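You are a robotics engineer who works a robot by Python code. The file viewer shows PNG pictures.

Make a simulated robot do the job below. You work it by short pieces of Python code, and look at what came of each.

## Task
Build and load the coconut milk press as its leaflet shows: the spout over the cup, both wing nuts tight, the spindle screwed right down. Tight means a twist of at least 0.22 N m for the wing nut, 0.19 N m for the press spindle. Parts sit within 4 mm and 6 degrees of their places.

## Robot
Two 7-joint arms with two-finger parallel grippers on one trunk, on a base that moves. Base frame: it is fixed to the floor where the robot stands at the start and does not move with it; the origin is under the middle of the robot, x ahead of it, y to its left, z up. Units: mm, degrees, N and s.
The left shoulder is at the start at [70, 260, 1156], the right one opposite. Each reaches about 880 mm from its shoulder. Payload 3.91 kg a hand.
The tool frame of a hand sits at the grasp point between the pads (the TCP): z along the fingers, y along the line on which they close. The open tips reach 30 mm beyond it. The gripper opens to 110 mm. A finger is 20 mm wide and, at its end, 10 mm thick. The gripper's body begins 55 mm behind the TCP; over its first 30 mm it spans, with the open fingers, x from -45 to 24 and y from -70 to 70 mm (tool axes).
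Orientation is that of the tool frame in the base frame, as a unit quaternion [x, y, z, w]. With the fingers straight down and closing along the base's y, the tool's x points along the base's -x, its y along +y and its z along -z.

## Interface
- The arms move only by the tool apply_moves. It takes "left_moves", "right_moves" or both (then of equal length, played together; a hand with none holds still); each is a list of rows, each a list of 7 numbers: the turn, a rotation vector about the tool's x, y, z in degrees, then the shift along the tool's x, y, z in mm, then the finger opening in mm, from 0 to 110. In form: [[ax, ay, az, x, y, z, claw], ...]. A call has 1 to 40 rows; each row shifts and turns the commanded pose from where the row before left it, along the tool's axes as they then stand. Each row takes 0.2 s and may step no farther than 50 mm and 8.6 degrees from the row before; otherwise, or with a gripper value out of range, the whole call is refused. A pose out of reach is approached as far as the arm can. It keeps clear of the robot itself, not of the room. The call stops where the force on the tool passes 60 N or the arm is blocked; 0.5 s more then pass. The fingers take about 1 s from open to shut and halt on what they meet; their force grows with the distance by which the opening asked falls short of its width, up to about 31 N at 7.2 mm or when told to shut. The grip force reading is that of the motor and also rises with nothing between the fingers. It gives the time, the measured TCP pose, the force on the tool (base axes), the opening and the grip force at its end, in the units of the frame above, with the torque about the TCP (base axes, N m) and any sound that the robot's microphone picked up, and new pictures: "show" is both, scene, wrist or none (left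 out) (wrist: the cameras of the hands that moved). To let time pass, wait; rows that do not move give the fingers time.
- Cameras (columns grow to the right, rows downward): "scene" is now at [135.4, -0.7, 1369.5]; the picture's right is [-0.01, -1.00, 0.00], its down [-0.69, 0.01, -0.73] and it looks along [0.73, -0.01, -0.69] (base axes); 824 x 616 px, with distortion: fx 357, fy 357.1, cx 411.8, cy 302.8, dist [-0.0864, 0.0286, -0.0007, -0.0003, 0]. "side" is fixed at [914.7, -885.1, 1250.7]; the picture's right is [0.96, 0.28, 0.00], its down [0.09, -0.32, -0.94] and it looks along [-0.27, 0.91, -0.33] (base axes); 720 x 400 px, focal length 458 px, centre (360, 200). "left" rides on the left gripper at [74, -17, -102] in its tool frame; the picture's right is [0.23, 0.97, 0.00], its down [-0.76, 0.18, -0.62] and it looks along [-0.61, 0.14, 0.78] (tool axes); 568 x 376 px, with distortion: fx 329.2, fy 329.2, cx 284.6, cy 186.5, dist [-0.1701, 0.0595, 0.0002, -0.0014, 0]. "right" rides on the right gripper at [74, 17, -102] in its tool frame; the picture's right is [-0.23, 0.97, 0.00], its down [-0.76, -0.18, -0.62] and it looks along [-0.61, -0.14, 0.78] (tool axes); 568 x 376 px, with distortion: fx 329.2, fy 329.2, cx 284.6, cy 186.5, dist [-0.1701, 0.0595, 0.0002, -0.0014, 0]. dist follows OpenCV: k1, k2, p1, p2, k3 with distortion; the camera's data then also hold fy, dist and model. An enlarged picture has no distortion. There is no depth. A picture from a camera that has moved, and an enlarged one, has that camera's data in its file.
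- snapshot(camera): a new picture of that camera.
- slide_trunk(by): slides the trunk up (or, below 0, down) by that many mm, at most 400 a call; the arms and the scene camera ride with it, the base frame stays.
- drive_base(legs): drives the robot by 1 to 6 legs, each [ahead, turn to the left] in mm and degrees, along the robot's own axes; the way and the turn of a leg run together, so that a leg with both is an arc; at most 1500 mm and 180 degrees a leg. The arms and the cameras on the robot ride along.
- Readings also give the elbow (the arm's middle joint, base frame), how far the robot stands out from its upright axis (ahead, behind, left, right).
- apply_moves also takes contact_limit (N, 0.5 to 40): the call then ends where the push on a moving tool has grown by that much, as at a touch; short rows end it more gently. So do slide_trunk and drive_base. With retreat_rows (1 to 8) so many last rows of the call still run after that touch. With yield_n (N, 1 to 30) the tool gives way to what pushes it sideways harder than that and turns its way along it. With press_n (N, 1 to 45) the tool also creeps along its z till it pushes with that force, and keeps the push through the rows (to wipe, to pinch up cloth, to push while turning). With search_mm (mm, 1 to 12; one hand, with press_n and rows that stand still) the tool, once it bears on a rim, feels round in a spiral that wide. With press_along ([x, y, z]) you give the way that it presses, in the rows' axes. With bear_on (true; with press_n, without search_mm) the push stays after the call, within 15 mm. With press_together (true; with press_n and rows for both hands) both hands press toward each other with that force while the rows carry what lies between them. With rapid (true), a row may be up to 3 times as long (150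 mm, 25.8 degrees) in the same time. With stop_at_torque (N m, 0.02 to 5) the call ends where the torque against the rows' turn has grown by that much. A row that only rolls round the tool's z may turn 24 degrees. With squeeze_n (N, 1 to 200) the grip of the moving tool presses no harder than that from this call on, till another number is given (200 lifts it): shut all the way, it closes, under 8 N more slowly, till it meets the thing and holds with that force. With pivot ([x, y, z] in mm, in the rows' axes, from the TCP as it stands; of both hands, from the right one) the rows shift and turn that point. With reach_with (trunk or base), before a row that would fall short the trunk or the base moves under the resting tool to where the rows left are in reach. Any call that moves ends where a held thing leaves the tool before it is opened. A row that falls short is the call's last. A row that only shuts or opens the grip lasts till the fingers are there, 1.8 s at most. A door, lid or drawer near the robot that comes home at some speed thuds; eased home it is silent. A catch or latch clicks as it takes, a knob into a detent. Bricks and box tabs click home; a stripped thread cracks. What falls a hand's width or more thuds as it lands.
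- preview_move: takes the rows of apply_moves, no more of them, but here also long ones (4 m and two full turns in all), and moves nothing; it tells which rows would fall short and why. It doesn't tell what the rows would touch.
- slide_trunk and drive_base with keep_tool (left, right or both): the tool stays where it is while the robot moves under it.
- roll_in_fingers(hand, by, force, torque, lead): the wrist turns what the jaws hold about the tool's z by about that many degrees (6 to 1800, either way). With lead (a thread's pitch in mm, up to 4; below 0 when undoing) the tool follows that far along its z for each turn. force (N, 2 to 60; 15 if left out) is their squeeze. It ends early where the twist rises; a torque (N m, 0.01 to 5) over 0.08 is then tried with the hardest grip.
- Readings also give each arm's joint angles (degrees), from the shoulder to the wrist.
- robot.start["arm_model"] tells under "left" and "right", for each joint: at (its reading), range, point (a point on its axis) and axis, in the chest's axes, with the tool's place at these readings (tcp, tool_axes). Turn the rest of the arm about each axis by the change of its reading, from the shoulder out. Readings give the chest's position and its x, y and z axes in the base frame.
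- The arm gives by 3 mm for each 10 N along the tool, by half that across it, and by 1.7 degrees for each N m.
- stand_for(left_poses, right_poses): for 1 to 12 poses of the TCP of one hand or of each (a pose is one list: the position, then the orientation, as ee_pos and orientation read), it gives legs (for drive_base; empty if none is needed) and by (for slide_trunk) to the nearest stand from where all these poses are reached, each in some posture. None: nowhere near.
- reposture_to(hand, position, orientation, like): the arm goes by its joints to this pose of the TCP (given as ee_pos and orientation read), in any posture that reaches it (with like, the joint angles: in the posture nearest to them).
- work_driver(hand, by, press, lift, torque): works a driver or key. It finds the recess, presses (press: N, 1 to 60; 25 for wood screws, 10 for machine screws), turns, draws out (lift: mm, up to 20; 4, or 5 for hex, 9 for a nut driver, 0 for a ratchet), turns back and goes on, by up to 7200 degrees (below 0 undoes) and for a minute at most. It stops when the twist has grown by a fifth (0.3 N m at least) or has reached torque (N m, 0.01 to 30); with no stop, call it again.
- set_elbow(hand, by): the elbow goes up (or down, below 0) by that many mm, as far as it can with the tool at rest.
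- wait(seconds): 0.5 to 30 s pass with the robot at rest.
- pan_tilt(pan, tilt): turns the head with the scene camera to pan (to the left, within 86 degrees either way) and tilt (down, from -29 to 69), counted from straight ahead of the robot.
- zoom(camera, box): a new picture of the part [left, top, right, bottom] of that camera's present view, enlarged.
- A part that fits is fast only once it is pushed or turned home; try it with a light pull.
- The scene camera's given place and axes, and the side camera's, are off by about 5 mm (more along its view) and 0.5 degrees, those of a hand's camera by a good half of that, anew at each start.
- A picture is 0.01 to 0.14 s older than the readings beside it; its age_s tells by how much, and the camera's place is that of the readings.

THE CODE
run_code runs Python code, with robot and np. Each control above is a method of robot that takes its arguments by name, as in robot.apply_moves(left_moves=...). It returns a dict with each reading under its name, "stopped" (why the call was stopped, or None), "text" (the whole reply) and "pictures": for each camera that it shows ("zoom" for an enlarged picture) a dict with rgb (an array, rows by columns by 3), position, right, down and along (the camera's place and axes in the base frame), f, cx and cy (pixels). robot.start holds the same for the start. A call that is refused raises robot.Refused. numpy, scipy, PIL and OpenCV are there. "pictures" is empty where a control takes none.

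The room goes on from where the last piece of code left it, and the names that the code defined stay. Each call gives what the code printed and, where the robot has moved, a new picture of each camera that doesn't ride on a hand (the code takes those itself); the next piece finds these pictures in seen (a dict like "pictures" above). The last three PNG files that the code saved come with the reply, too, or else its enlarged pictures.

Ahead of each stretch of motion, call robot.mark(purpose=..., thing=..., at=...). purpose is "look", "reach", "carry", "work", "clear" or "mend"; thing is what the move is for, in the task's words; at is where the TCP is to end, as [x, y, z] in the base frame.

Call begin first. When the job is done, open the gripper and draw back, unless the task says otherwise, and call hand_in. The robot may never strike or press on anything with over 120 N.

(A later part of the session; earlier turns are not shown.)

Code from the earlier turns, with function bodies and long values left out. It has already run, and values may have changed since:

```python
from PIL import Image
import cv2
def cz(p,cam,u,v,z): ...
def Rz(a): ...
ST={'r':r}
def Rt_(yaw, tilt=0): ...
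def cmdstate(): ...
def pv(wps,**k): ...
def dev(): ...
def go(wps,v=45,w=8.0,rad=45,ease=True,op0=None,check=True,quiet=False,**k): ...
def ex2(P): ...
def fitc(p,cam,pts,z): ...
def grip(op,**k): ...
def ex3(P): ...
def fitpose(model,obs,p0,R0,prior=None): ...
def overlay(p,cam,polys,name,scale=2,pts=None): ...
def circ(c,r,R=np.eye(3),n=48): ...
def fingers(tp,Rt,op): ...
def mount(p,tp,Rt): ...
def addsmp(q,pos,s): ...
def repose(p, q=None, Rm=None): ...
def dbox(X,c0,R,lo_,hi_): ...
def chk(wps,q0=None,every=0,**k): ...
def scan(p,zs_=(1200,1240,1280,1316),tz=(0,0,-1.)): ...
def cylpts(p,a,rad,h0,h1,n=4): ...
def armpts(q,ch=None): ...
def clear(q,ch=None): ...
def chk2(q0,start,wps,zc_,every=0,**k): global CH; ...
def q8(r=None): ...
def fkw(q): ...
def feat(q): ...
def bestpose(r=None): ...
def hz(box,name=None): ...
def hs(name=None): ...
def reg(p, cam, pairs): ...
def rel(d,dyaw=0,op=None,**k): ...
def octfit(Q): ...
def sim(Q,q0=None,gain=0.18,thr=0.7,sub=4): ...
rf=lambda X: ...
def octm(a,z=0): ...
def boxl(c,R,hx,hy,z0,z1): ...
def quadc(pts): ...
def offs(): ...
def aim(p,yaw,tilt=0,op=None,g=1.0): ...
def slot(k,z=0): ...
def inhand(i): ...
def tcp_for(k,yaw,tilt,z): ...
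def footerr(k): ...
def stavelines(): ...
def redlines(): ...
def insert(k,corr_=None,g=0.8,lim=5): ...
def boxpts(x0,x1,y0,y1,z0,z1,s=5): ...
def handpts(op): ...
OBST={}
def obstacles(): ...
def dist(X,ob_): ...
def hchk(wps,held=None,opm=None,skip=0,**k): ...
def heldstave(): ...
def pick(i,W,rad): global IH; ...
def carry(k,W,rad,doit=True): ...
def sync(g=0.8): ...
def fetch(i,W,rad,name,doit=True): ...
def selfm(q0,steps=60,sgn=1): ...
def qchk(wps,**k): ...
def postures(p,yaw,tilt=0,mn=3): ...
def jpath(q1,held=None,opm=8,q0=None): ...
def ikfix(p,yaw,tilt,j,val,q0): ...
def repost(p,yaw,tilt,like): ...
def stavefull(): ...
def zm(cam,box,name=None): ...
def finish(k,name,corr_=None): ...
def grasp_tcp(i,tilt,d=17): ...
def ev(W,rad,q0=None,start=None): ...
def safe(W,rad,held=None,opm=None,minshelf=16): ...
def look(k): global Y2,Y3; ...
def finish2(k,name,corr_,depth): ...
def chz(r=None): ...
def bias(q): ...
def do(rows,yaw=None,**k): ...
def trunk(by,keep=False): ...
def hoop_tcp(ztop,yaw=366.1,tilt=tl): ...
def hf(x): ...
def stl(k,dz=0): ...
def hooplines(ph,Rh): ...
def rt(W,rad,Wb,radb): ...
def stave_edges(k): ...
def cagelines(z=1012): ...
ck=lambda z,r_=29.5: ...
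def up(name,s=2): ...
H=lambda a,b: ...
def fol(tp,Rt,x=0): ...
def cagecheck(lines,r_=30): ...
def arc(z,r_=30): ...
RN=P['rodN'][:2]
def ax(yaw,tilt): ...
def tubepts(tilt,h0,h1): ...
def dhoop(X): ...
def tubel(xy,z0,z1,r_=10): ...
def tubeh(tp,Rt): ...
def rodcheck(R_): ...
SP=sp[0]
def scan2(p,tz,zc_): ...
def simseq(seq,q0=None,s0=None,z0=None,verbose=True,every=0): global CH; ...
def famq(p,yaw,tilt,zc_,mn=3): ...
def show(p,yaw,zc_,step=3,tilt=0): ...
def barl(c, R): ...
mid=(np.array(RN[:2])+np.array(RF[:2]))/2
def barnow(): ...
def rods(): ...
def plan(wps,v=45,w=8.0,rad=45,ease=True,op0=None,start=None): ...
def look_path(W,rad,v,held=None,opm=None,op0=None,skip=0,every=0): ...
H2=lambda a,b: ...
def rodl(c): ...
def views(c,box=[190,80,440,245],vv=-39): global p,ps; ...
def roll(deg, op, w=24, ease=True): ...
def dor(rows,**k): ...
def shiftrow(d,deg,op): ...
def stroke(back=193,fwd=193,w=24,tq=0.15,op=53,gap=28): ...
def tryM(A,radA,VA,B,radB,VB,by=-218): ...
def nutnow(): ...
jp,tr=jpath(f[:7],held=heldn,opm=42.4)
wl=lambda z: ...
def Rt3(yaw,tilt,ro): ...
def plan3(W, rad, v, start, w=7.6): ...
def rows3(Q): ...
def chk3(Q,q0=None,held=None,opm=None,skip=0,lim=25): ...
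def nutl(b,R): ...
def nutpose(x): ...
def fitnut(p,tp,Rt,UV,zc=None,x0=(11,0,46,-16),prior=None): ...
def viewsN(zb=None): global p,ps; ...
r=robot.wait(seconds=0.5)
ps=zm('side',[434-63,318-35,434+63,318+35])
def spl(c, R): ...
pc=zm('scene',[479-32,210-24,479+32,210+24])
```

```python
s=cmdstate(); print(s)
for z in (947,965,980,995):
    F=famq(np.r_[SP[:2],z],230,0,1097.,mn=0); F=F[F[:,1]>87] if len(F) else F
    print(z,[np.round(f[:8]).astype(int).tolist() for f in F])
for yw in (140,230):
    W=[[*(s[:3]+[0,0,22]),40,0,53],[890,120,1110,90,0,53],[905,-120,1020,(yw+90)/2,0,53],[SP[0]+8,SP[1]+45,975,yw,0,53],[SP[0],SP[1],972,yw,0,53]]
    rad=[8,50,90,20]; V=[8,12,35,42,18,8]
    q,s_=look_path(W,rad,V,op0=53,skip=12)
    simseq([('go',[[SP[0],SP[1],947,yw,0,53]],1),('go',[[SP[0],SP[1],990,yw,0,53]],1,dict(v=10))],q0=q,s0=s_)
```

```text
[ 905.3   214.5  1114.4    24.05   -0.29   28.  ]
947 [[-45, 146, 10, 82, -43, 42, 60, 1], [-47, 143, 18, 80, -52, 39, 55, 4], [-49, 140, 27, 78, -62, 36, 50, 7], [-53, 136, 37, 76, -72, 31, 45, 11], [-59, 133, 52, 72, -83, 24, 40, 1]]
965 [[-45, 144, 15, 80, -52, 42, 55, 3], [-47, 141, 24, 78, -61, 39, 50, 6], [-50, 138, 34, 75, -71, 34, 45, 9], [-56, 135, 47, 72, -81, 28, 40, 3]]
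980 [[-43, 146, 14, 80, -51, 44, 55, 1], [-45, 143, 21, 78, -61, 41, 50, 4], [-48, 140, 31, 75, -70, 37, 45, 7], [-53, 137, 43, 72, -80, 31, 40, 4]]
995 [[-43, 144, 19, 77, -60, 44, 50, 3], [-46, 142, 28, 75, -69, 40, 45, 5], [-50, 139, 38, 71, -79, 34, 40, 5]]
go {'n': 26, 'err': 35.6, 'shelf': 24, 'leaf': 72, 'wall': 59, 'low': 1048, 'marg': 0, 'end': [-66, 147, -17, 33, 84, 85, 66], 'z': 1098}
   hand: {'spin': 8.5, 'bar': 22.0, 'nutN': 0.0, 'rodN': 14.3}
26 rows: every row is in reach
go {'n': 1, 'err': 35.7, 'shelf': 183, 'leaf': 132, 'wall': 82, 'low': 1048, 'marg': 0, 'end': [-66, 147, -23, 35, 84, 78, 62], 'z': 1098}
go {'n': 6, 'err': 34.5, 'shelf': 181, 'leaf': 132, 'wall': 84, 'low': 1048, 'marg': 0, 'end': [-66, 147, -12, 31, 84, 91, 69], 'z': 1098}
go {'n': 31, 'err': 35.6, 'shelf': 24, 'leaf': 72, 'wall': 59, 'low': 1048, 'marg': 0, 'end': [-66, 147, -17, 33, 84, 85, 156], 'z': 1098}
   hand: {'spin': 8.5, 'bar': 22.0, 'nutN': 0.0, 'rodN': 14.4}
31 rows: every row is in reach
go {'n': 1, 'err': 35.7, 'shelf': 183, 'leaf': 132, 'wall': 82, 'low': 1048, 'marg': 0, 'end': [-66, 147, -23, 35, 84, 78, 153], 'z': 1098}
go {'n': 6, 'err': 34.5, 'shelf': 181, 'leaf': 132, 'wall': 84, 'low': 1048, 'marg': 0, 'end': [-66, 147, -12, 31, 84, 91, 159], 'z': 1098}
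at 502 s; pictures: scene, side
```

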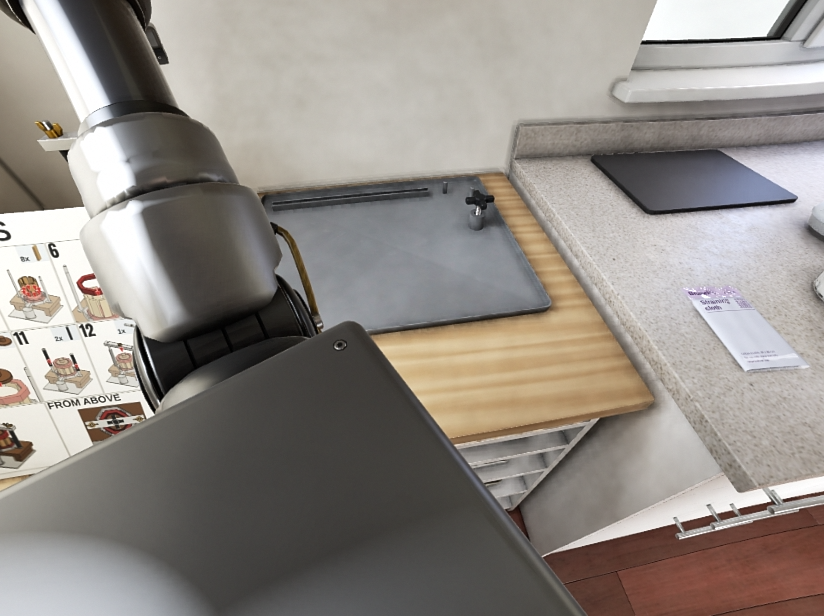

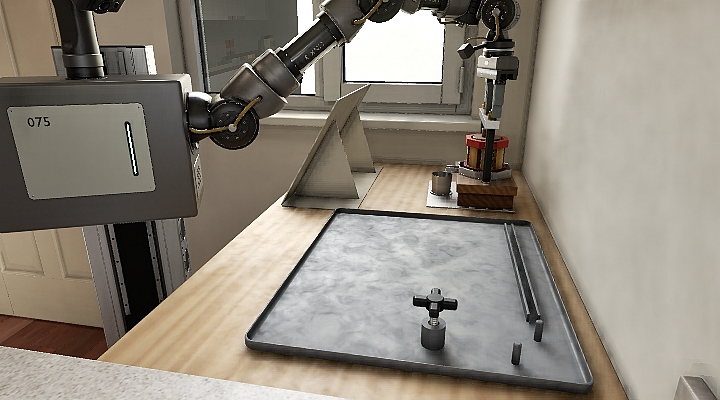

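```python
s=cmdstate(); ex=np.array([np.cos(np.radians(204)),np.sin(np.radians(204)),0])
for yw,ya,yb in [(320,130,250),(320,170,290),(230,150,225)]:
    W=[[*(s[:3]+ex*38+[0,0,8]),32,0,53],[885,60,1040,ya,0,53],[915,-130,985,yb,0,53],[SP[0]+10,SP[1]+50,978,yw,0,53],[SP[0],SP[1],975,yw,0,53]]
    rad=[12,60,90,20]; V=[8,14,35,42,18,8]
    print(yw,ya,yb); q,s_=look_path(W,rad,V,op0=53,skip=12)
    simseq([('go',[[SP[0],SP[1],947,yw,0,53]],1),('go',[[SP[0],SP[1],988,yw,0,53]],1,dict(v=10))],q0=q,s0=s_)
```

```text
320 130 250
go {'n': 44, 'err': 32.1, 'shelf': 28, 'leaf': 76, 'wall': 55, 'low': 1051, 'marg': 0, 'end': [-43, 146, 12, 81, -49, 44, 146], 'z': 1098}
   hand: {'spin': 11.5, 'bar': 11.6, 'nutN': 4.1, 'rodN': 21.1}
44 rows: row 17, 18, 19, 20, 21, 22, 23, 24, 25, 26, 27, 28, 29, 30, 31, 32, 33, 34, 35, 36, 37, 38, 39, 40 (row 17: joint 2, 5 at its end; short by 11.0 mm and 6.0 degrees
go {'n': 1, 'err': 0.1, 'shelf': 132, 'leaf': 128, 'wall': 184, 'low': 1053, 'marg': 2, 'end': [-46, 144, 15, 81, -49, 40, 147], 'z': 1098}
go {'n': 6, 'err': 0.0, 'shelf': 129, 'leaf': 127, 'wall': 184, 'low': 1053, 'marg': 3, 'end': [-44, 143, 21, 77, -61, 42, 139], 'z': 1098}
320 170 290
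go {'n': 46, 'err': 27.2, 'shelf': 28, 'leaf': 76, 'wall': 56, 'low': 1051, 'marg': 0, 'end': [-43, 147, 10, 81, -46, 45, 148], 'z': 1098}
   hand: {'spin': 11.5, 'bar': 11.6, 'nutN': 4.1, 'rodN': 21.1}
46 rows: row 21, 22, 23, 24, 25, 26, 27, 28, 29, 30, 31, 32, 33, 34, 35, 36, 37, 38, 39, 40 (row 21: joint 2, 5 at its end; short by 12.0 mm and 8.0 degrees
go {'n': 1, 'err': 0.1, 'shelf': 131, 'leaf': 128, 'wall': 183, 'low': 1053, 'marg': 2, 'end': [-46, 145, 13, 82, -47, 41, 148], 'z': 1098}
go {'n': 6, 'err': 0.0, 'shelf': 128, 'leaf': 127, 'wall': 184, 'low': 1053, 'marg': 2, 'end': [-44, 144, 20, 78, -60, 42, 140], 'z': 1098}
230 150 225
go {'n': 38, 'err': 35.1, 'shelf': 28, 'leaf': 75, 'wall': 55, 'low': 1048, 'marg': 0, 'end': [-66, 147, -16, 32, 84, 86, 157], 'z': 1098}
   hand: {'spin': 11.5, 'bar': 11.4, 'nutN': 4.1, 'rodN': 21.1}
38 rows: row 21, 22, 23, 24, 25, 26, 27, 28, 29, 30, 31, 32, 33, 34, 35, 36, 37, 38 (row 21: joint 2, 5 at its end; short by 19.0 mm and 8.0 degrees
go {'n': 1, 'err': 35.7, 'shelf': 183, 'leaf': 132, 'wall': 82, 'low': 1048, 'marg': 0, 'end': [-66, 147, -23, 35, 84, 78, 153], 'z': 1098}
go {'n': 6, 'err': 34.5, 'shelf': 182, 'leaf': 132, 'wall': 83, 'low': 1048, 'marg': 0, 'end': [-66, 147, -13, 31, 84, 90, 159], 'z': 1098}
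at 502 s; pictures: scene, side
```

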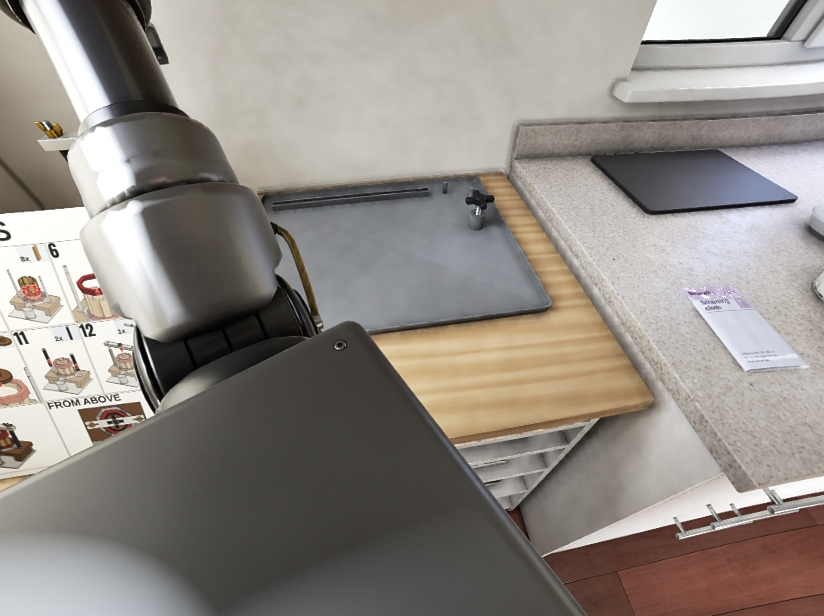

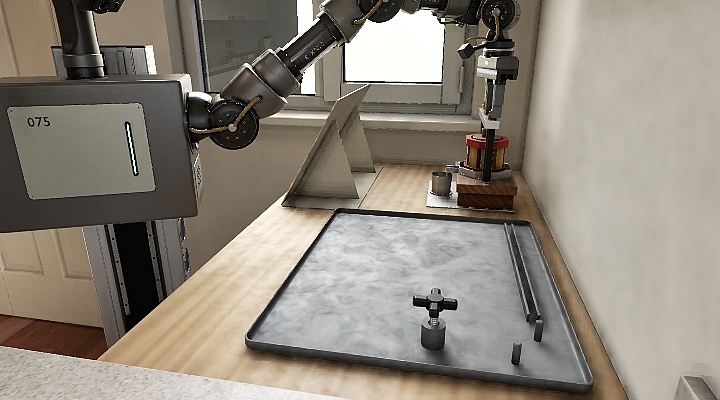

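```python
heldS=np.concatenate([cylpts(np.array([0,0,14.]),np.array([0,0,1.]),6,0,71,12),cylpts(np.array([0,0,14.]),np.array([0,0,1.]),29,0,16,3)])
for yw in (140,230):
    F=famq(np.r_[SP[:2],990],yw,0,1097.,mn=0); F=F[F[:,1]>87]; f=F[np.argmin(np.abs(F[:,4]+69))]; print(yw,np.round(f[:8]))
    for m1,y1 in [((862,185,1120),40),((865,130,1085),60),((850,170,1085),50),((880,80,1050),70)]:
        W=[[*(s[:3]+ex*36+[0,0,7]),30,0,53],[*m1,y1,0,53]]
        res,qL,sL,z=simseq([('go',W,[12],dict(v=[8,14,20]))],verbose=False)
        jp,tr=jpath(f[:7],opm=53,q0=qL)
        print('  ',m1,res[0]['err'],res[0]['shelf'],res[0]['marg'],np.round(qL).astype(int),jp,int(tr[:,0].max()),int(tr[:,3].max()))
print(np.round(tr[::3]))
```

```text
140 [-47. 141.  29.  75. -69.  39. -45.   6.]
Traceback (most recent call last):
  File "code274", line 8, in <module>
    print('  ',m1,res[0]['err'],res[0]['shelf'],res[0]['marg'],np.round(qL).astype(int),jp,int(tr[:,0].max()),int(tr[:,3].max()))
                                                                                                              ~~~^^^^^^^^^^^^^^^
ValueError: cannot convert float NaN to integer
at 502 s; pictures: none, as the robot has not moved
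```

```python
for yw in (140,230):
    F=famq(np.r_[SP[:2],990],yw,0,1097.,mn=0); F=F[F[:,1]>87]; f=F[np.argmin(np.abs(F[:,4]+69))]; print(yw,np.round(f[:8]))
    for m1,y1 in [((862,185,1120),40),((865,130,1085),60),((850,170,1085),50),((880,80,1050),70)]:
        W=[[*(s[:3]+ex*36+[0,0,7]),30,0,53],[*m1,y1,0,53]]
        res,qL,sL,z=simseq([('go',W,[12],dict(v=[8,14,20]))],verbose=False)
        jp,tr=jpath(f[:7],opm=53,q0=qL)
        print('  ',m1,res[0]['err'],res[0]['shelf'],res[0]['marg'],np.round(qL).astype(int),jp,int(tr[:,0].max()),int(np.nanmax(tr[:,3])))
print(np.round(tr[::3]))
```

```text
140 [-47. 141.  29.  75. -69.  39. -45.   6.]
   (862, 185, 1120) 0.0 22 4 [ -14  143 -109   74   60   61 -131] {'spin': 17, 'tubeN': 35, 'bar': 18, 'nutN': 17, 'rodN': 34, 'hwall': 6, 'shelf': 22, 'bracket': 35, 'wall': 32} 1005 8
   (865, 130, 1085) 0.0 28 0 [ -23  146 -103   85   56   53 -113] {'spin': 5, 'rack': 55, 'peg1': 55, 'nutN': 52, 'hwall': 32, 'low': 42, 'shelf': 44, 'bracket': 59, 'wall': 54} 979 5
   (850, 170, 1085) 0.0 31 3 [ -21  144 -110   83   59   53 -126] {'spin': 5, 'rack': 56, 'peg1': 57, 'tubeN': 51, 'bar': 35, 'nutN': 30, 'rodN': 39, 'hwall': 23, 'low': 42, 'shelf': 48, 'wall': 46} 986 6
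   (880, 80, 1050) 0.1 29 0 [-33 147 -98  88  60  46 -98] {'spin': 0, 'rack': 26, 'traytop': 32, 'peg1': 44, 'rimB': 34, 'hwall': 42, 'low': 13} 971 5
230 [-47. 141.  29.  75. -69.  39.  45.   6.]
   (862, 185, 1120) 0.0 22 4 [ -14  143 -109   74   60   61 -131] {'spin': 21, 'tubeN': 37, 'bar': 20, 'nutN': 18, 'rodN': 35, 'hwall': -20, 'shelf': 22, 'bracket': 35, 'wall': 32} 1005 8
   (865, 130, 1085) 0.0 28 0 [ -23  146 -103   85   56   53 -113] {'spin': 14, 'rack': 54, 'peg1': 49, 'peg2': 55, 'nutN': 52, 'hwall': -1, 'low': 43, 'shelf': 44, 'bracket': 59, 'wall': 54} 979 5
   (850, 170, 1085) 0.0 31 3 [ -21  144 -110   83   59   53 -126] {'spin': 16, 'rack': 54, 'peg1': 48, 'peg2': 57, 'tubeN': 51, 'bar': 35, 'nutN': 30, 'rodN': 40, 'hwall': -8, 'low': 44, 'shelf': 48, 'wall': 46} 986 6
   (880, 80, 1050) 0.1 29 0 [-33 147 -98  88  60  46 -98] {'spin': 7, 'rack': 25, 'traytop': 33, 'peg1': 38, 'peg2': 45, 'rimB': 38, 'hwall': 4, 'low': 14} 971 5
[[ 880.   80. 1050.    0.]
 [ 922.   33. 1007.    2.]
 [ 952.  -26.  971.    3.]
 [ 969.  -91.  945.    5.]
 [ 971. -159.  932.    6.]
 [ 959. -223.  930.    6.]
 [ 936. -281.  940.    5.]
 [ 902. -326.  961.    3.]
 [ 861. -358.  991.   nan]]
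at 502 s; pictures: none, as the robot has not moved
```

```python
def famsel(p,yw,j5,zc_=1097.,mn=2):
    F=famq(np.array(p,float),yw,0,zc_,mn=mn)
    if not len(F): return None
    F=F[F[:,1]>87]
    return F[np.argmin(np.abs(F[:,4]-j5))] if len(F) else None
out=[]; starts=[]
for m1,y1 in [((850,175,1090),50),((840,190,1095),45),((830,200,1085),45),((860,140,1085),55)]:
    W=[[*(s[:3]+ex*36+[0,0,7]),30,0,53],[*m1,y1,0,53]]
    res,qL,sL,z=simseq([('go',W,[12],dict(v=[8,14,20]))],verbose=False); starts.append((m1,y1,qL,res[0]))
for T1 in [(885,-290,1005),(890,-220,1005),(890,-150,1010),(880,-60,1010),(900,-280,1020)]:
    for j5 in (-40,-60):
        f=famsel(T1,125,j5)
        if f is None: print(T1,'none'); continue
        W=[[SP[0]+4,SP[1]+12,985,140,0,53],[SP[0],SP[1],972,140,0,53]]
        res2,q2,s2,z=simseq([('go',W,[10],dict(v=[25,12,8])),('go',[[SP[0],SP[1],947,140,0,53]],1),('go',[[SP[0],SP[1],988,140,0,53]],1,dict(v=10))],q0=f[:7],s0=[*T1,125,0,53],verbose=False)
        for m1,y1,qL,r0 in starts:
            jp,tr=jpath(f[:7],opm=53,q0=qL)
            out.append((min(list(jp.values())+[60]),m1,r0['marg'],r0['shelf'],T1,np.round(f[:8]).astype(int).tolist(),{k:v_ for k,v_ in jp.items() if v_<45},[(x['err'],x['marg']) for x in res2],res2[0]['end']))
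for o in sorted(out,key=lambda o:-o[0])[:14]: print(o)
```

```text
(43, (860, 140, 1085), 1, 29, (885, -290, 1005), [-34, 144, 2, 83, -48, 47, -55, 3], {'spin': 43, 'shelf': 44}, [(0.0, 3), (0.0, 5), (0.0, 4)], [-45, 143, 19, 79, -56, 41, -38])
(43, (860, 140, 1085), 1, 29, (890, -220, 1005), [-26, 143, -14, 90, -38, 46, -55, 4], {'nutN': 43, 'shelf': 44}, [(0.0, 2), (0.0, 4), (0.0, 3)], [-44, 144, 16, 80, -54, 42, -36])
(41, (860, 140, 1085), 1, 29, (885, -290, 1005), [-36, 140, 9, 81, -57, 44, -60, 7], {'spin': 41, 'nutN': 43, 'hwall': 41, 'shelf': 44}, [(0.0, 5), (0.0, 6), (0.0, 4)], [-46, 142, 23, 78, -61, 40, -40])
(40, (860, 140, 1085), 1, 29, (890, -150, 1010), [-17, 142, -25, 95, -35, 45, -60, 5], {'nutN': 40, 'shelf': 44}, [(0.0, 3), (0.0, 4), (0.0, 4)], [-45, 144, 18, 79, -55, 42, -37])
(39, (860, 140, 1085), 1, 29, (900, -280, 1020), [-34, 143, 1, 78, -51, 50, -60, 4], {'hwall': 39, 'shelf': 44}, [(0.0, 3), (0.0, 5), (0.0, 4)], [-46, 143, 21, 78, -59, 40, -39])
(37, (860, 140, 1085), 1, 29, (890, -220, 1005), [-26, 135, 1, 87, -59, 41, -65, 12], {'nutN': 37, 'shelf': 44}, [(0.0, 5), (0.0, 6), (0.0, 4)], [-46, 142, 23, 78, -61, 39, -40])
(32, (860, 140, 1085), 1, 29, (880, -60, 1010), [-6, 140, -38, 99, -38, 43, -70, 7], {'bar': 43, 'nutN': 32, 'shelf': 44}, [(0.0, 4), (0.0, 6), (0.0, 4)], [-46, 142, 21, 78, -59, 40, -39])
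(32, (860, 140, 1085), 1, 29, (900, -280, 1020), [-36, 141, 8, 76, -60, 47, -65, 6], {'nutN': 44, 'hwall': 32, 'shelf': 44}, [(0.0, 5), (0.0, 6), (0.0, 4)], [-46, 142, 23, 78, -62, 39, -41])
(31, (850, 175, 1090), 3, 31, (885, -290, 1005), [-34, 144, 2, 83, -48, 47, -55, 3], {'spin': 43, 'bar': 31, 'nutN': 31, 'rodN': 42, 'hwall': 41}, [(0.0, 3), (0.0, 5), (0.0, 4)], [-45, 143, 19, 79, -56, 41, -38])
(31, (860, 140, 1085), 1, 29, (890, -150, 1010), [-15, 133, -11, 92, -58, 40, -70, 14], {'nutN': 31, 'shelf': 44}, [(0.0, 5), (0.0, 6), (0.0, 4)], [-46, 142, 23, 78, -61, 40, -40])
(31, (850, 175, 1090), 3, 31, (900, -280, 1020), [-34, 143, 1, 78, -51, 50, -60, 4], {'bar': 31, 'nutN': 33, 'rodN': 42, 'hwall': 33}, [(0.0, 3), (0.0, 5), (0.0, 4)], [-46, 143, 21, 78, -59, 40, -39])
(28, (850, 175, 1090), 3, 31, (885, -290, 1005), [-36, 140, 9, 81, -57, 44, -60, 7], {'spin': 43, 'bar': 31, 'nutN': 28, 'rodN': 40, 'hwall': 34}, [(0.0, 5), (0.0, 6), (0.0, 4)], [-46, 142, 23, 78, -61, 40, -40])
(27, (840, 190, 1095), 3, 31, (885, -290, 1005), [-34, 144, 2, 83, -48, 47, -55, 3], {'spin': 43, 'tubeN': 43, 'bar': 27, 'nutN': 29, 'rodN': 38, 'hwall': 39, 'shelf': 42}, [(0.0, 3), (0.0, 5), (0.0, 4)], [-45, 143, 19, 79, -56, 41, -38])
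(27, (850, 175, 1090), 3, 31, (890, -220, 1005), [-26, 143, -14, 90, -38, 46, -55, 4], {'bar': 31, 'nutN': 27, 'rodN': 38}, [(0.0, 2), (0.0, 4), (0.0, 3)], [-44, 144, 16, 80, -54, 42, -36])
at 502 s; pictures: none, as the robot has not moved
```

```python
m1=(860,143,1086)
W=[[*(s[:3]+ex*44+[0,0,7]),27,0,53],[*m1,55,0,53]]
look_path(W,[10],[8,14,20],op0=53,skip=12)
robot.mark(purpose='clear',thing='second wing nut',at=[float(x) for x in m1])
grip(53)
r=go(W,v=[8,14,20],rad=[10])
T1=(885,-290,1005); f=famsel(T1,125,-56); print(np.round(f[:8]))
jp,tr=jpath(f[:7],opm=53); print(jp)
if not r['stopped'] and min(jp.values())>=30:
    robot.mark(purpose='reach',thing='press spindle',at=[float(SP[0]),float(SP[1]),947.])
    repost(T1,125,0,f[:7]); ST['op']=53
    W=[[SP[0]+3,SP[1]+10,986,140,0,53],[SP[0],SP[1],973,140,0,53]]
    look_path(W,[10],[18,12,7])
    p=hz([0,0,568,376]); overlay(p,'left',spl(SP,Rz(5)),'a.png',2)
```

```text
go {'n': 8, 'err': 0.0, 'shelf': 27, 'leaf': 75, 'wall': 95, 'low': 1059, 'marg': 1, 'end': [-23, 145, -105, 84, 57, 53, -119], 'z': 1098}
   hand: {'bar': 10.0, 'nutN': 4.5, 'rodN': 21.5}
8 rows: every row is in reach
stop: None | tcp [ 905.5  214.5 1114.2] yaw 23.90 tilt -0.29 roll -0.30 open 53.0 grip 0.2 F [0.1, 0.2, -0.2] M [0.0, 0.0, 0.03]
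   q [-4.4, 134.2, -104.4, 56.5, 55.0, 71.7, -143.1] elbow [658.4, 77.5, 1341.1] chest z 1097.3 t 502.7
   >> left joints allow a turn about the tool's z of: [50.0, -360.0]
stop: None | tcp [ 860.3  144.3 1084.9] yaw 54.77 tilt -0.31 roll 0.10 open 53.0 grip 0.1 F [0.9, -0.2, 0.5] M [0.01, 0.03, 0.0]
   q [-20.0, 146.6, -102.2, 85.5, 49.6, 54.6, -122.9] elbow [650.5, -26.2, 1382.0] chest z 1097.3 t 504.8
   >> left joints allow a turn about the tool's z of: [60.0, -290.0]
   meas-cmd [ 0.3  1.3 -1.1] [0.31, -0.1, -0.23] right [157.2, -520.2, 1146.5]
[-36. 140.   9.  81. -57.  44. -60.   7.]
{'spin': 42, 'bar': 52, 'nutN': 45, 'rodN': 57, 'hwall': 44, 'shelf': 47, 'bracket': 59}
stop: None | tcp [ 885.3 -288.5 1006.3] yaw 124.97 tilt 0.00 roll 0.00 open 53.0 grip 0.1 F [0.5, -0.6, 0.8] M [0.0, -0.04, 0.01]
   q [-35.4, 140.5, 8.3, 80.9, -56.8, 44.4, -60.1] elbow [702.7, -112.5, 1319.6] chest z 1097.0 t 508.5
[0.3  1.2  1.01] {'shelf': 107, 'bracket': 264, 'leaflet': 120, 'wall': 153}
go {'n': 7, 'err': 0.0, 'shelf': 112, 'leaf': 121, 'wall': 160, 'low': 1053, 'marg': 5, 'end': [-46, 142, 23, 78, -61, 40, -40], 'z': 1098}
   hand: {'spin': 9.5}
7 rows: every row is in reach
at 508 s; pictures: scene, side, a.png
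```

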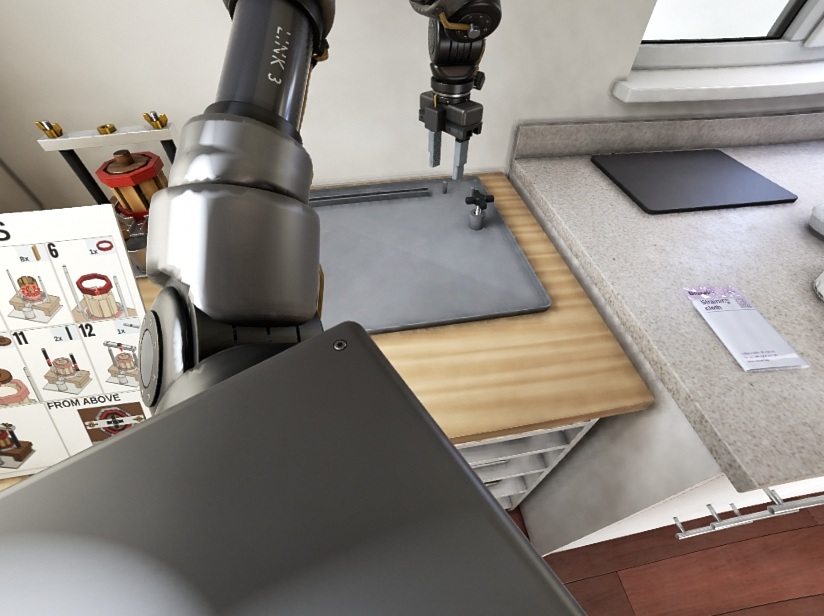

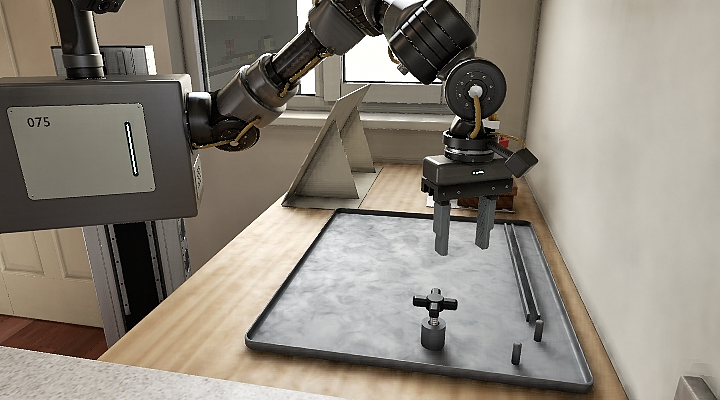

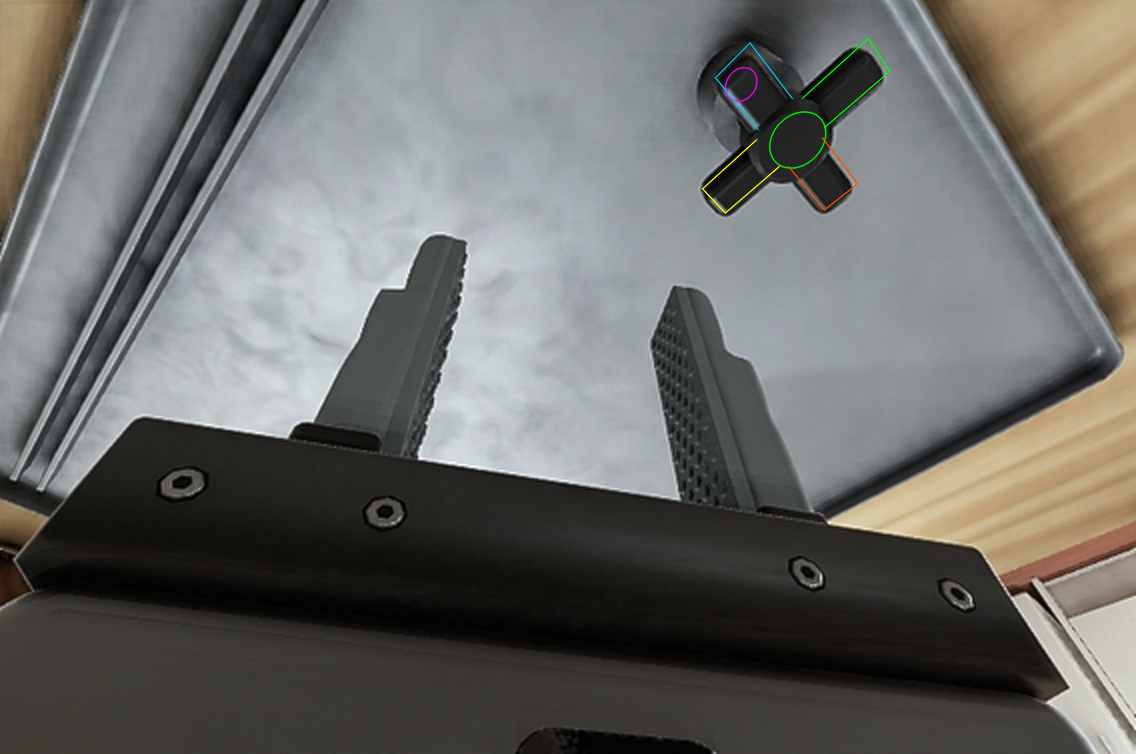

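```python
def spl(c,R,Ls=70.7):
    L=[circ(c,10,R),circ(c+R@[0,0,-Ls],6,R)]
    for k in range(4):
        Rk=R@Rz(90*k); L.append(np.array([c+Rk@[x,y,-8.5] for x,y in [(9.5,6.6),(29,6.6),(29,-6.6),(9.5,-6.6)]]))
    return L
p=hz([310,10,475,120]); p['rgb']=np.clip((p['rgb']/255.)**0.6*255,0,255).astype(np.uint8); overlay(p,'left',spl(SP,Rz(5)),'a.png',2)
pc=zm('scene',[20,95,200,230]); Image.fromarray(cv2.resize(pc['rgb'],None,fx=1.5,fy=1.5,interpolation=cv2.INTER_CUBIC)).save('c.png')
```

```text
at 508 s; pictures: a.png, c.png
```

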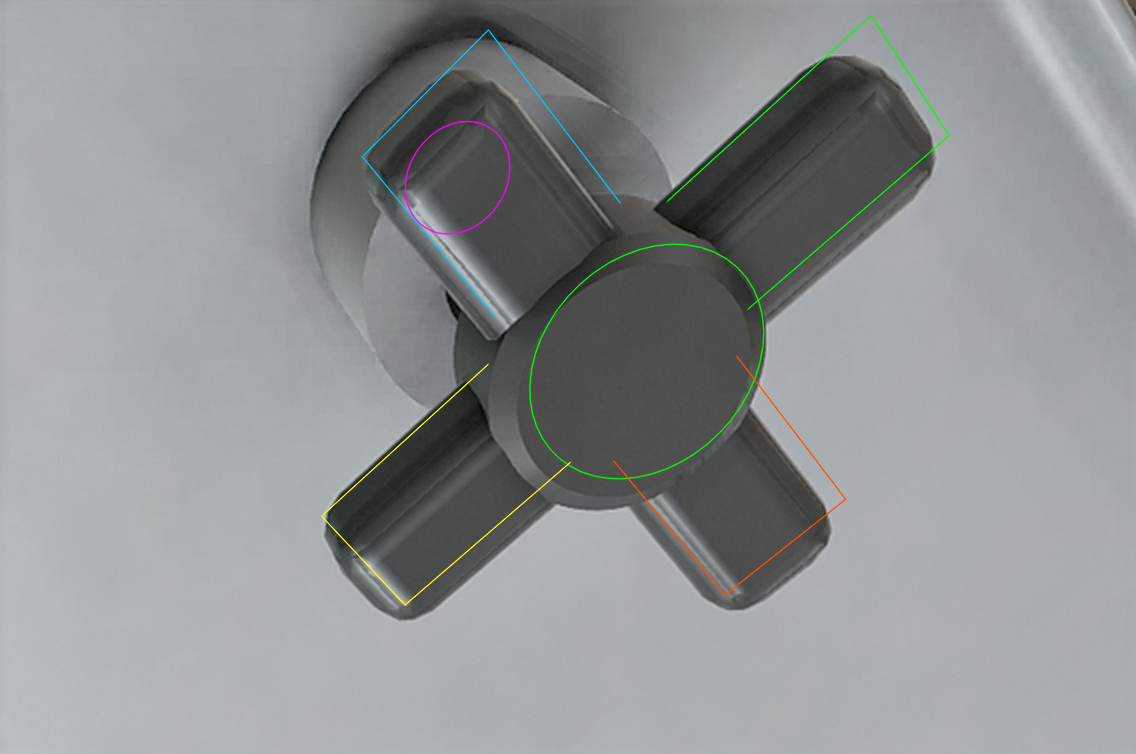

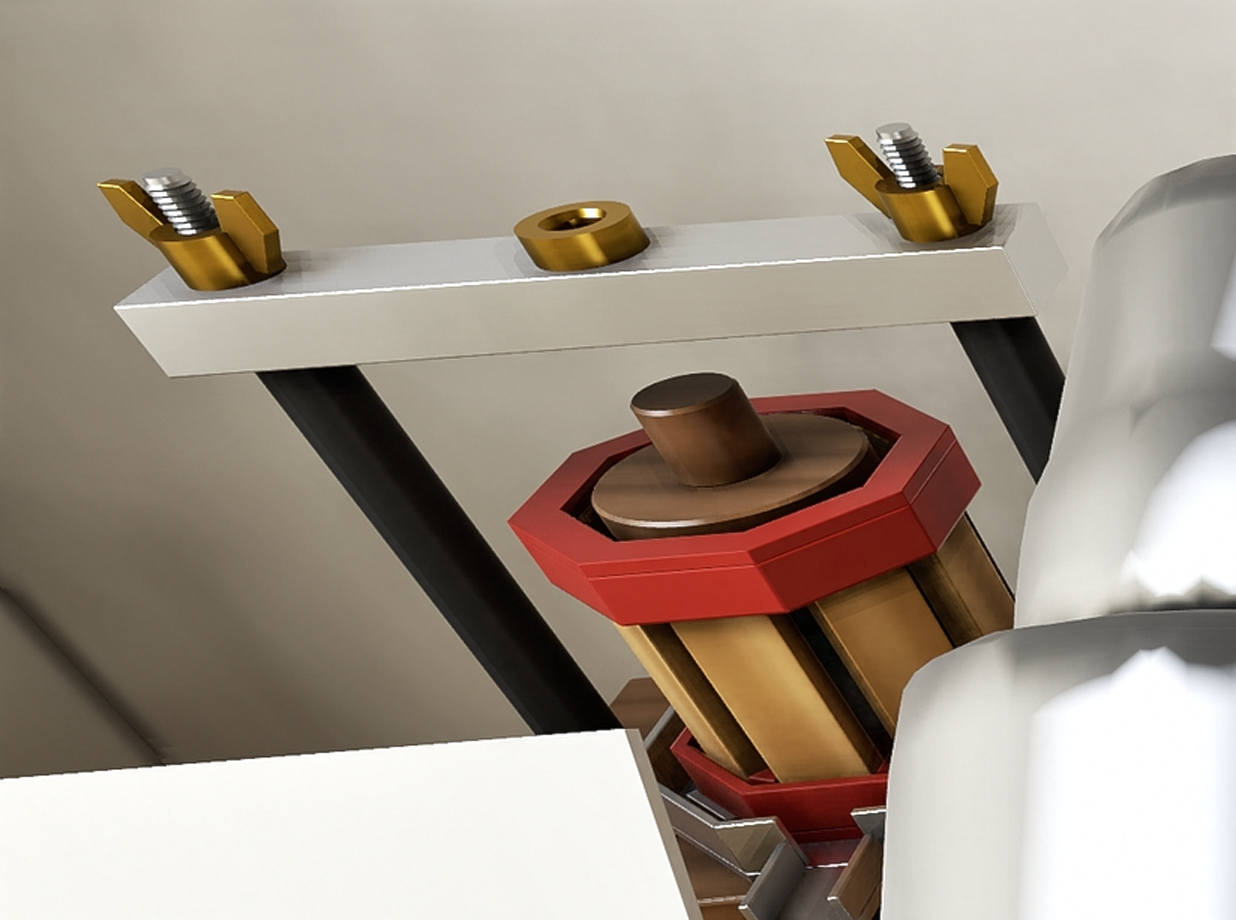

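```python
c_=cz(p,'left',*H2(634,379),933.7); print(c_,SP)
SPg=np.r_[c_[:2],945.]
a_=aim(SPg,140,0,53,g=0.5)
W=[[a_[0]+2,a_[1]+6,984,140,0,53],[a_[0],a_[1],968,140,0,53],a_]
look_path(W,[10,5],[16,14,9,5])
r=go(W,v=[16,14,9,5],rad=[10,5])
tp,Rt=bestpose(); print(tp,SPg)
p=hz([150,60,450,260]); p['rgb']=np.clip((p['rgb']/255.)**0.6*255,0,255).astype(np.uint8); overlay(p,'left',spl(np.r_[tp[:2],933.7],Rz(5)),'a.png',2)
ps=zm('side',[434-63,310-35,434+63,310+35],'b.png')
```

```text
[ 860.04 -356.88  933.7 ] [ 860.47 -358.18  933.74]
go {'n': 10, 'err': 0.0, 'shelf': 112, 'leaf': 121, 'wall': 160, 'low': 1052, 'marg': 5, 'end': [-49, 140, 25, 79, -60, 36, -39], 'z': 1098}
   hand: {'spin': 0.0}
10 rows: every row is in reach
stop: None | tcp [ 860.4 -358.9  944.4] yaw 140.01 tilt -0.18 roll 0.19 open 53.0 grip 0.1 F [-0.3, -0.1, 0.5] M [0.03, -0.01, -0.02]
   q [-47.3, 142.0, 19.4, 80.4, -54.2, 38.5, -36.2] elbow [715.4, -160.4, 1284.4] chest z 1097.0 t 510.9
   >> left joints allow a turn about the tool's z of: [140.0, -220.0]
   meas-cmd [ 0.55 -1.38 -0.03] [-0.03, 0.25, 0.01] right [157.2, -520.3, 1146.4]
[ 859.99 -358.    944.96] [ 860.04 -356.88  945.  ]
at 511 s; pictures: scene, side, a.png, b.png
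```

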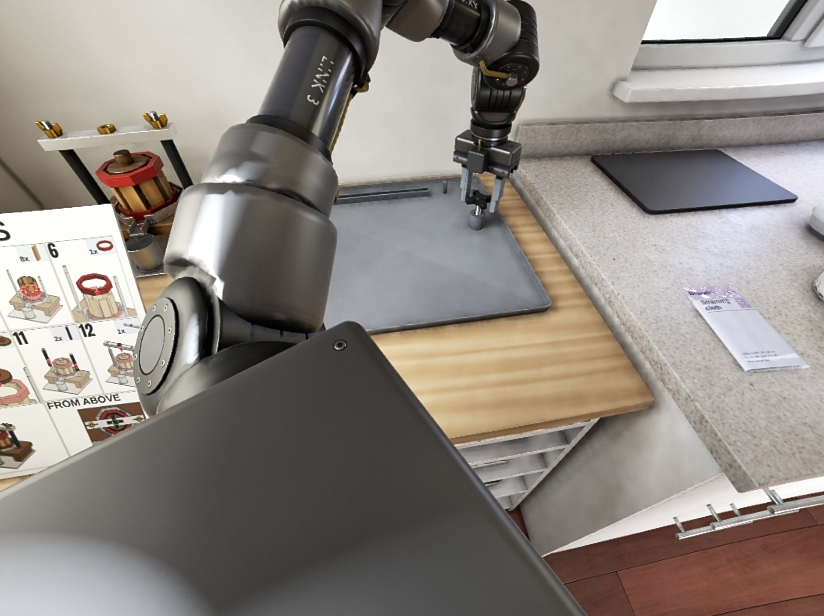

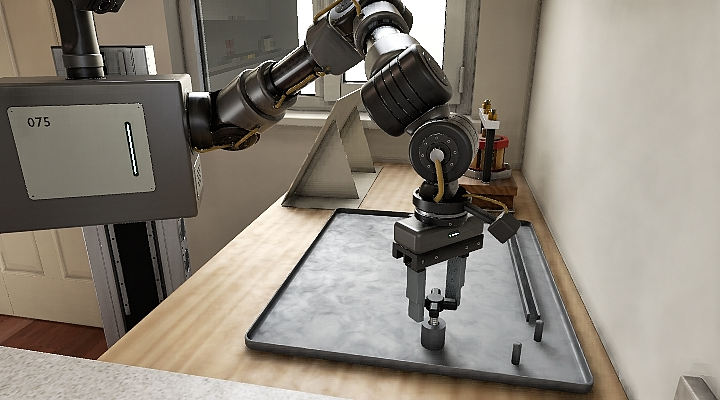

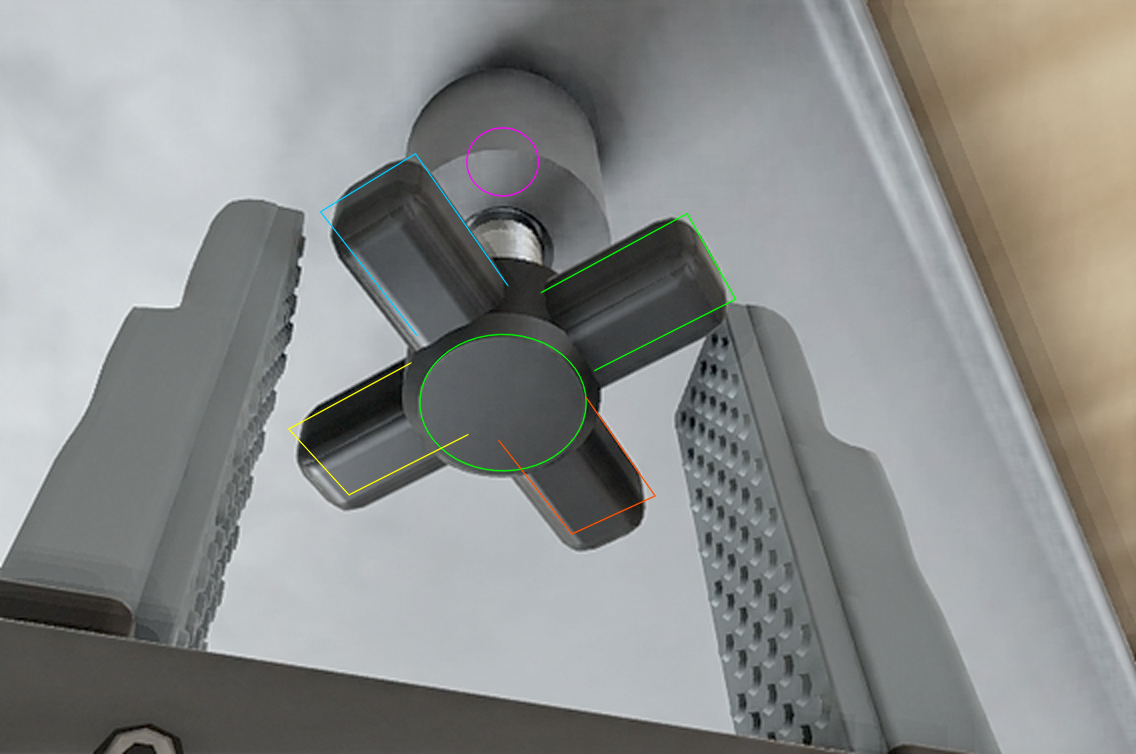

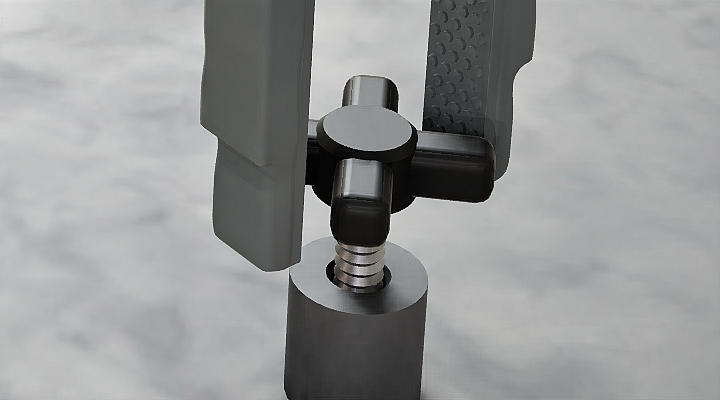

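```python
r=grip(0,squeeze_n=200)
tp,Rt=bestpose(); print(tp)
SH=Rt.T@(np.r_[tp[:2],933.7]-tp); SH[:2]=0; RSH=Rt_(140,0).T@Rz(5); print(SH)
def spnow():
    tp,Rt=bestpose(); return tp+Rt@SH, Rt@RSH
p=hz([150,60,450,260]); p['rgb']=np.clip((p['rgb']/255.)**0.6*255,0,255).astype(np.uint8); overlay(p,'left',spl(*spnow()),'a.png',2)
heldS=np.concatenate([cylpts(np.array([0,0,SH[2]]),np.array([0,0,1.]),6,0,71,12),cylpts(np.array([0,0,SH[2]]),np.array([0,0,1.]),29,1,16,3)])
OBST['spin']=('cyl',np.r_[SP[:2],863.],16,894.7)
s=cmdstate(); out=[]; starts=[]
hz_=1091+71+SH[2]; print(hz_)
for m2,y2 in [((885,-290,1010),130),((890,-200,1015),120),((890,-100,1020),115),((880,0,1035),110),((880,80,1060),110)]:
    W=[[*(s[:3]+[0,0,44]),140,0,0],[*m2,y2,0,0]]
    res,qL,sL,z=simseq([('go',W,[6],dict(v=[8,12,25]))],verbose=False); starts.append((m2,y2,qL,res[0]))
for T2,y3 in [((850,240,1140),140),((840,260,1150),140),((850,290,1176),140),((860,200,1120),140),((840,280,1170),140)]:
    for j5 in (20,35):
        f=famsel(T2,y3,j5)
        if f is None: print(T2,'none'); continue
        for m2,y2,qL,r0 in starts:
            jp,tr=jpath(f[:7],opm=39,q0=qL,held=heldS)
            out.append((min(list(jp.values())+[60]),m2,r0['marg'],r0['leaf'],T2,np.round(f[:8]).astype(int).tolist(),{k:v_ for k,v_ in jp.items() if v_<45}))
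for o in sorted(out,key=lambda o:-o[0])[:14]: print(o)
```

```text
stop: None | tcp [ 860.6 -359.   944.3] yaw 140.01 tilt -0.18 roll 0.19 open 36.9 grip 30.6 F [-0.6, 0.1, 0.2] M [0.03, 0.01, -0.01]
   q [-47.4, 142.0, 19.4, 80.2, -54.2, 38.6, -36.2] elbow [714.4, -156.9, 1280.0] chest z 1097.0 t 512.0
   >> left joints allow a turn about the tool's z of: [140.0, -220.0]
[ 860.8  -357.92  944.86]
[ 0.    0.   11.16]
1173.1599439263662
(0, (890, -200, 1015), 4, 99, (850, 240, 1140), [-1, 145, -103, 72, 27, 72, -55, 2], {'hoop': 38, 'tubeN': 9, 'bar': 1, 'bnut': 41, 'nutN': 0, 'rodN': 0, 'hwall': 7, 'shelf': 26, 'bracket': 37})
(0, (890, -100, 1020), 4, 79, (850, 240, 1140), [-1, 145, -103, 72, 27, 72, -55, 2], {'hoop': 35, 'tubeN': 6, 'bar': 0, 'bnut': 38, 'nutN': 0, 'st5': 43, 'rodN': 0, 'hwall': 22, 'shelf': 27})
(0, (880, 0, 1035), 4, 65, (850, 240, 1140), [-1, 145, -103, 72, 27, 72, -55, 2], {'hoop': 30, 'tubeN': 0, 'bar': 0, 'bnut': 36, 'nutN': 0, 'st5': 40, 'st6': 40, 'rodN': 0, 'hwall': 42, 'shelf': 27})
(0, (880, 80, 1060), 4, 66, (850, 240, 1140), [-1, 145, -103, 72, 27, 72, -55, 2], {'hoop': 28, 'tubeN': 0, 'bar': 0, 'bnut': 34, 'nutN': 0, 'st5': 37, 'st6': 37, 'rodN': 0, 'shelf': 27})
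(0, (890, -200, 1015), 4, 99, (850, 240, 1140), [-1, 144, -105, 71, 34, 72, -50, 3], {'hoop': 38, 'tubeN': 7, 'bar': 0, 'bnut': 41, 'nutN': 0, 'rodN': 0, 'hwall': 2, 'low': 43, 'shelf': 29, 'bracket': 39})
(0, (890, -100, 1020), 4, 79, (850, 240, 1140), [-1, 144, -105, 71, 34, 72, -50, 3], {'hoop': 35, 'tubeN': 5, 'bar': 0, 'bnut': 37, 'nutN': 0, 'st5': 43, 'st6': 44, 'rodN': 0, 'hwall': 18, 'low': 43, 'shelf': 29})
(0, (880, 0, 1035), 4, 65, (850, 240, 1140), [-1, 144, -105, 71, 34, 72, -50, 3], {'hoop': 30, 'tubeN': 0, 'bar': 0, 'bnut': 36, 'nutN': 0, 'st5': 39, 'st6': 39, 'rodN': 0, 'hwall': 38, 'shelf': 29})
(0, (880, 80, 1060), 4, 66, (850, 240, 1140), [-1, 144, -105, 71, 34, 72, -50, 3], {'hoop': 27, 'tubeN': 0, 'bar': 0, 'bnut': 33, 'nutN': 0, 'st5': 37, 'st6': 36, 'rodN': 0, 'shelf': 29})
(0, (890, -200, 1015), 4, 99, (840, 260, 1150), [2, 144, -106, 69, 29, 74, -55, 3], {'hoop': 38, 'tubeN': 3, 'bar': 0, 'bnut': 36, 'nutN': 0, 'rodN': 0, 'hwall': 3, 'shelf': 26, 'bracket': 34})
(0, (890, -100, 1020), 4, 79, (840, 260, 1150), [2, 144, -106, 69, 29, 74, -55, 3], {'hoop': 32, 'tubeN': 4, 'bar': 0, 'bnut': 32, 'nutN': 0, 'st5': 39, 'st6': 40, 'rodN': 0, 'hwall': 19, 'shelf': 31})
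(0, (880, 0, 1035), 4, 65, (840, 260, 1150), [2, 144, -106, 69, 29, 74, -55, 3], {'hoop': 25, 'tubeN': 0, 'bar': 0, 'bnut': 28, 'nutN': 0, 'st5': 34, 'st6': 34, 'rodN': 0, 'hwall': 41, 'shelf': 34})
(0, (880, 80, 1060), 4, 66, (840, 260, 1150), [2, 144, -106, 69, 29, 74, -55, 3], {'hoop': 22, 'tubeN': 0, 'bar': 0, 'bnut': 25, 'nutN': 0, 'st5': 32, 'st6': 31, 'rodN': 0, 'shelf': 34})
(0, (890, -200, 1015), 4, 99, (840, 260, 1150), [1, 144, -108, 68, 36, 74, -50, 3], {'hoop': 38, 'tubeN': 2, 'bar': 0, 'bnut': 36, 'nutN': 0, 'rodN': 0, 'hwall': 0, 'shelf': 30, 'bracket': 37})
(0, (890, -100, 1020), 4, 79, (840, 260, 1150), [1, 144, -108, 68, 36, 74, -50, 3], {'hoop': 31, 'tubeN': 2, 'bar': 0, 'bnut': 31, 'nutN': 0, 'st5': 39, 'st6': 40, 'rodN': 0, 'hwall': 15, 'shelf': 35})
at 512 s; pictures: scene, side, a.png
```

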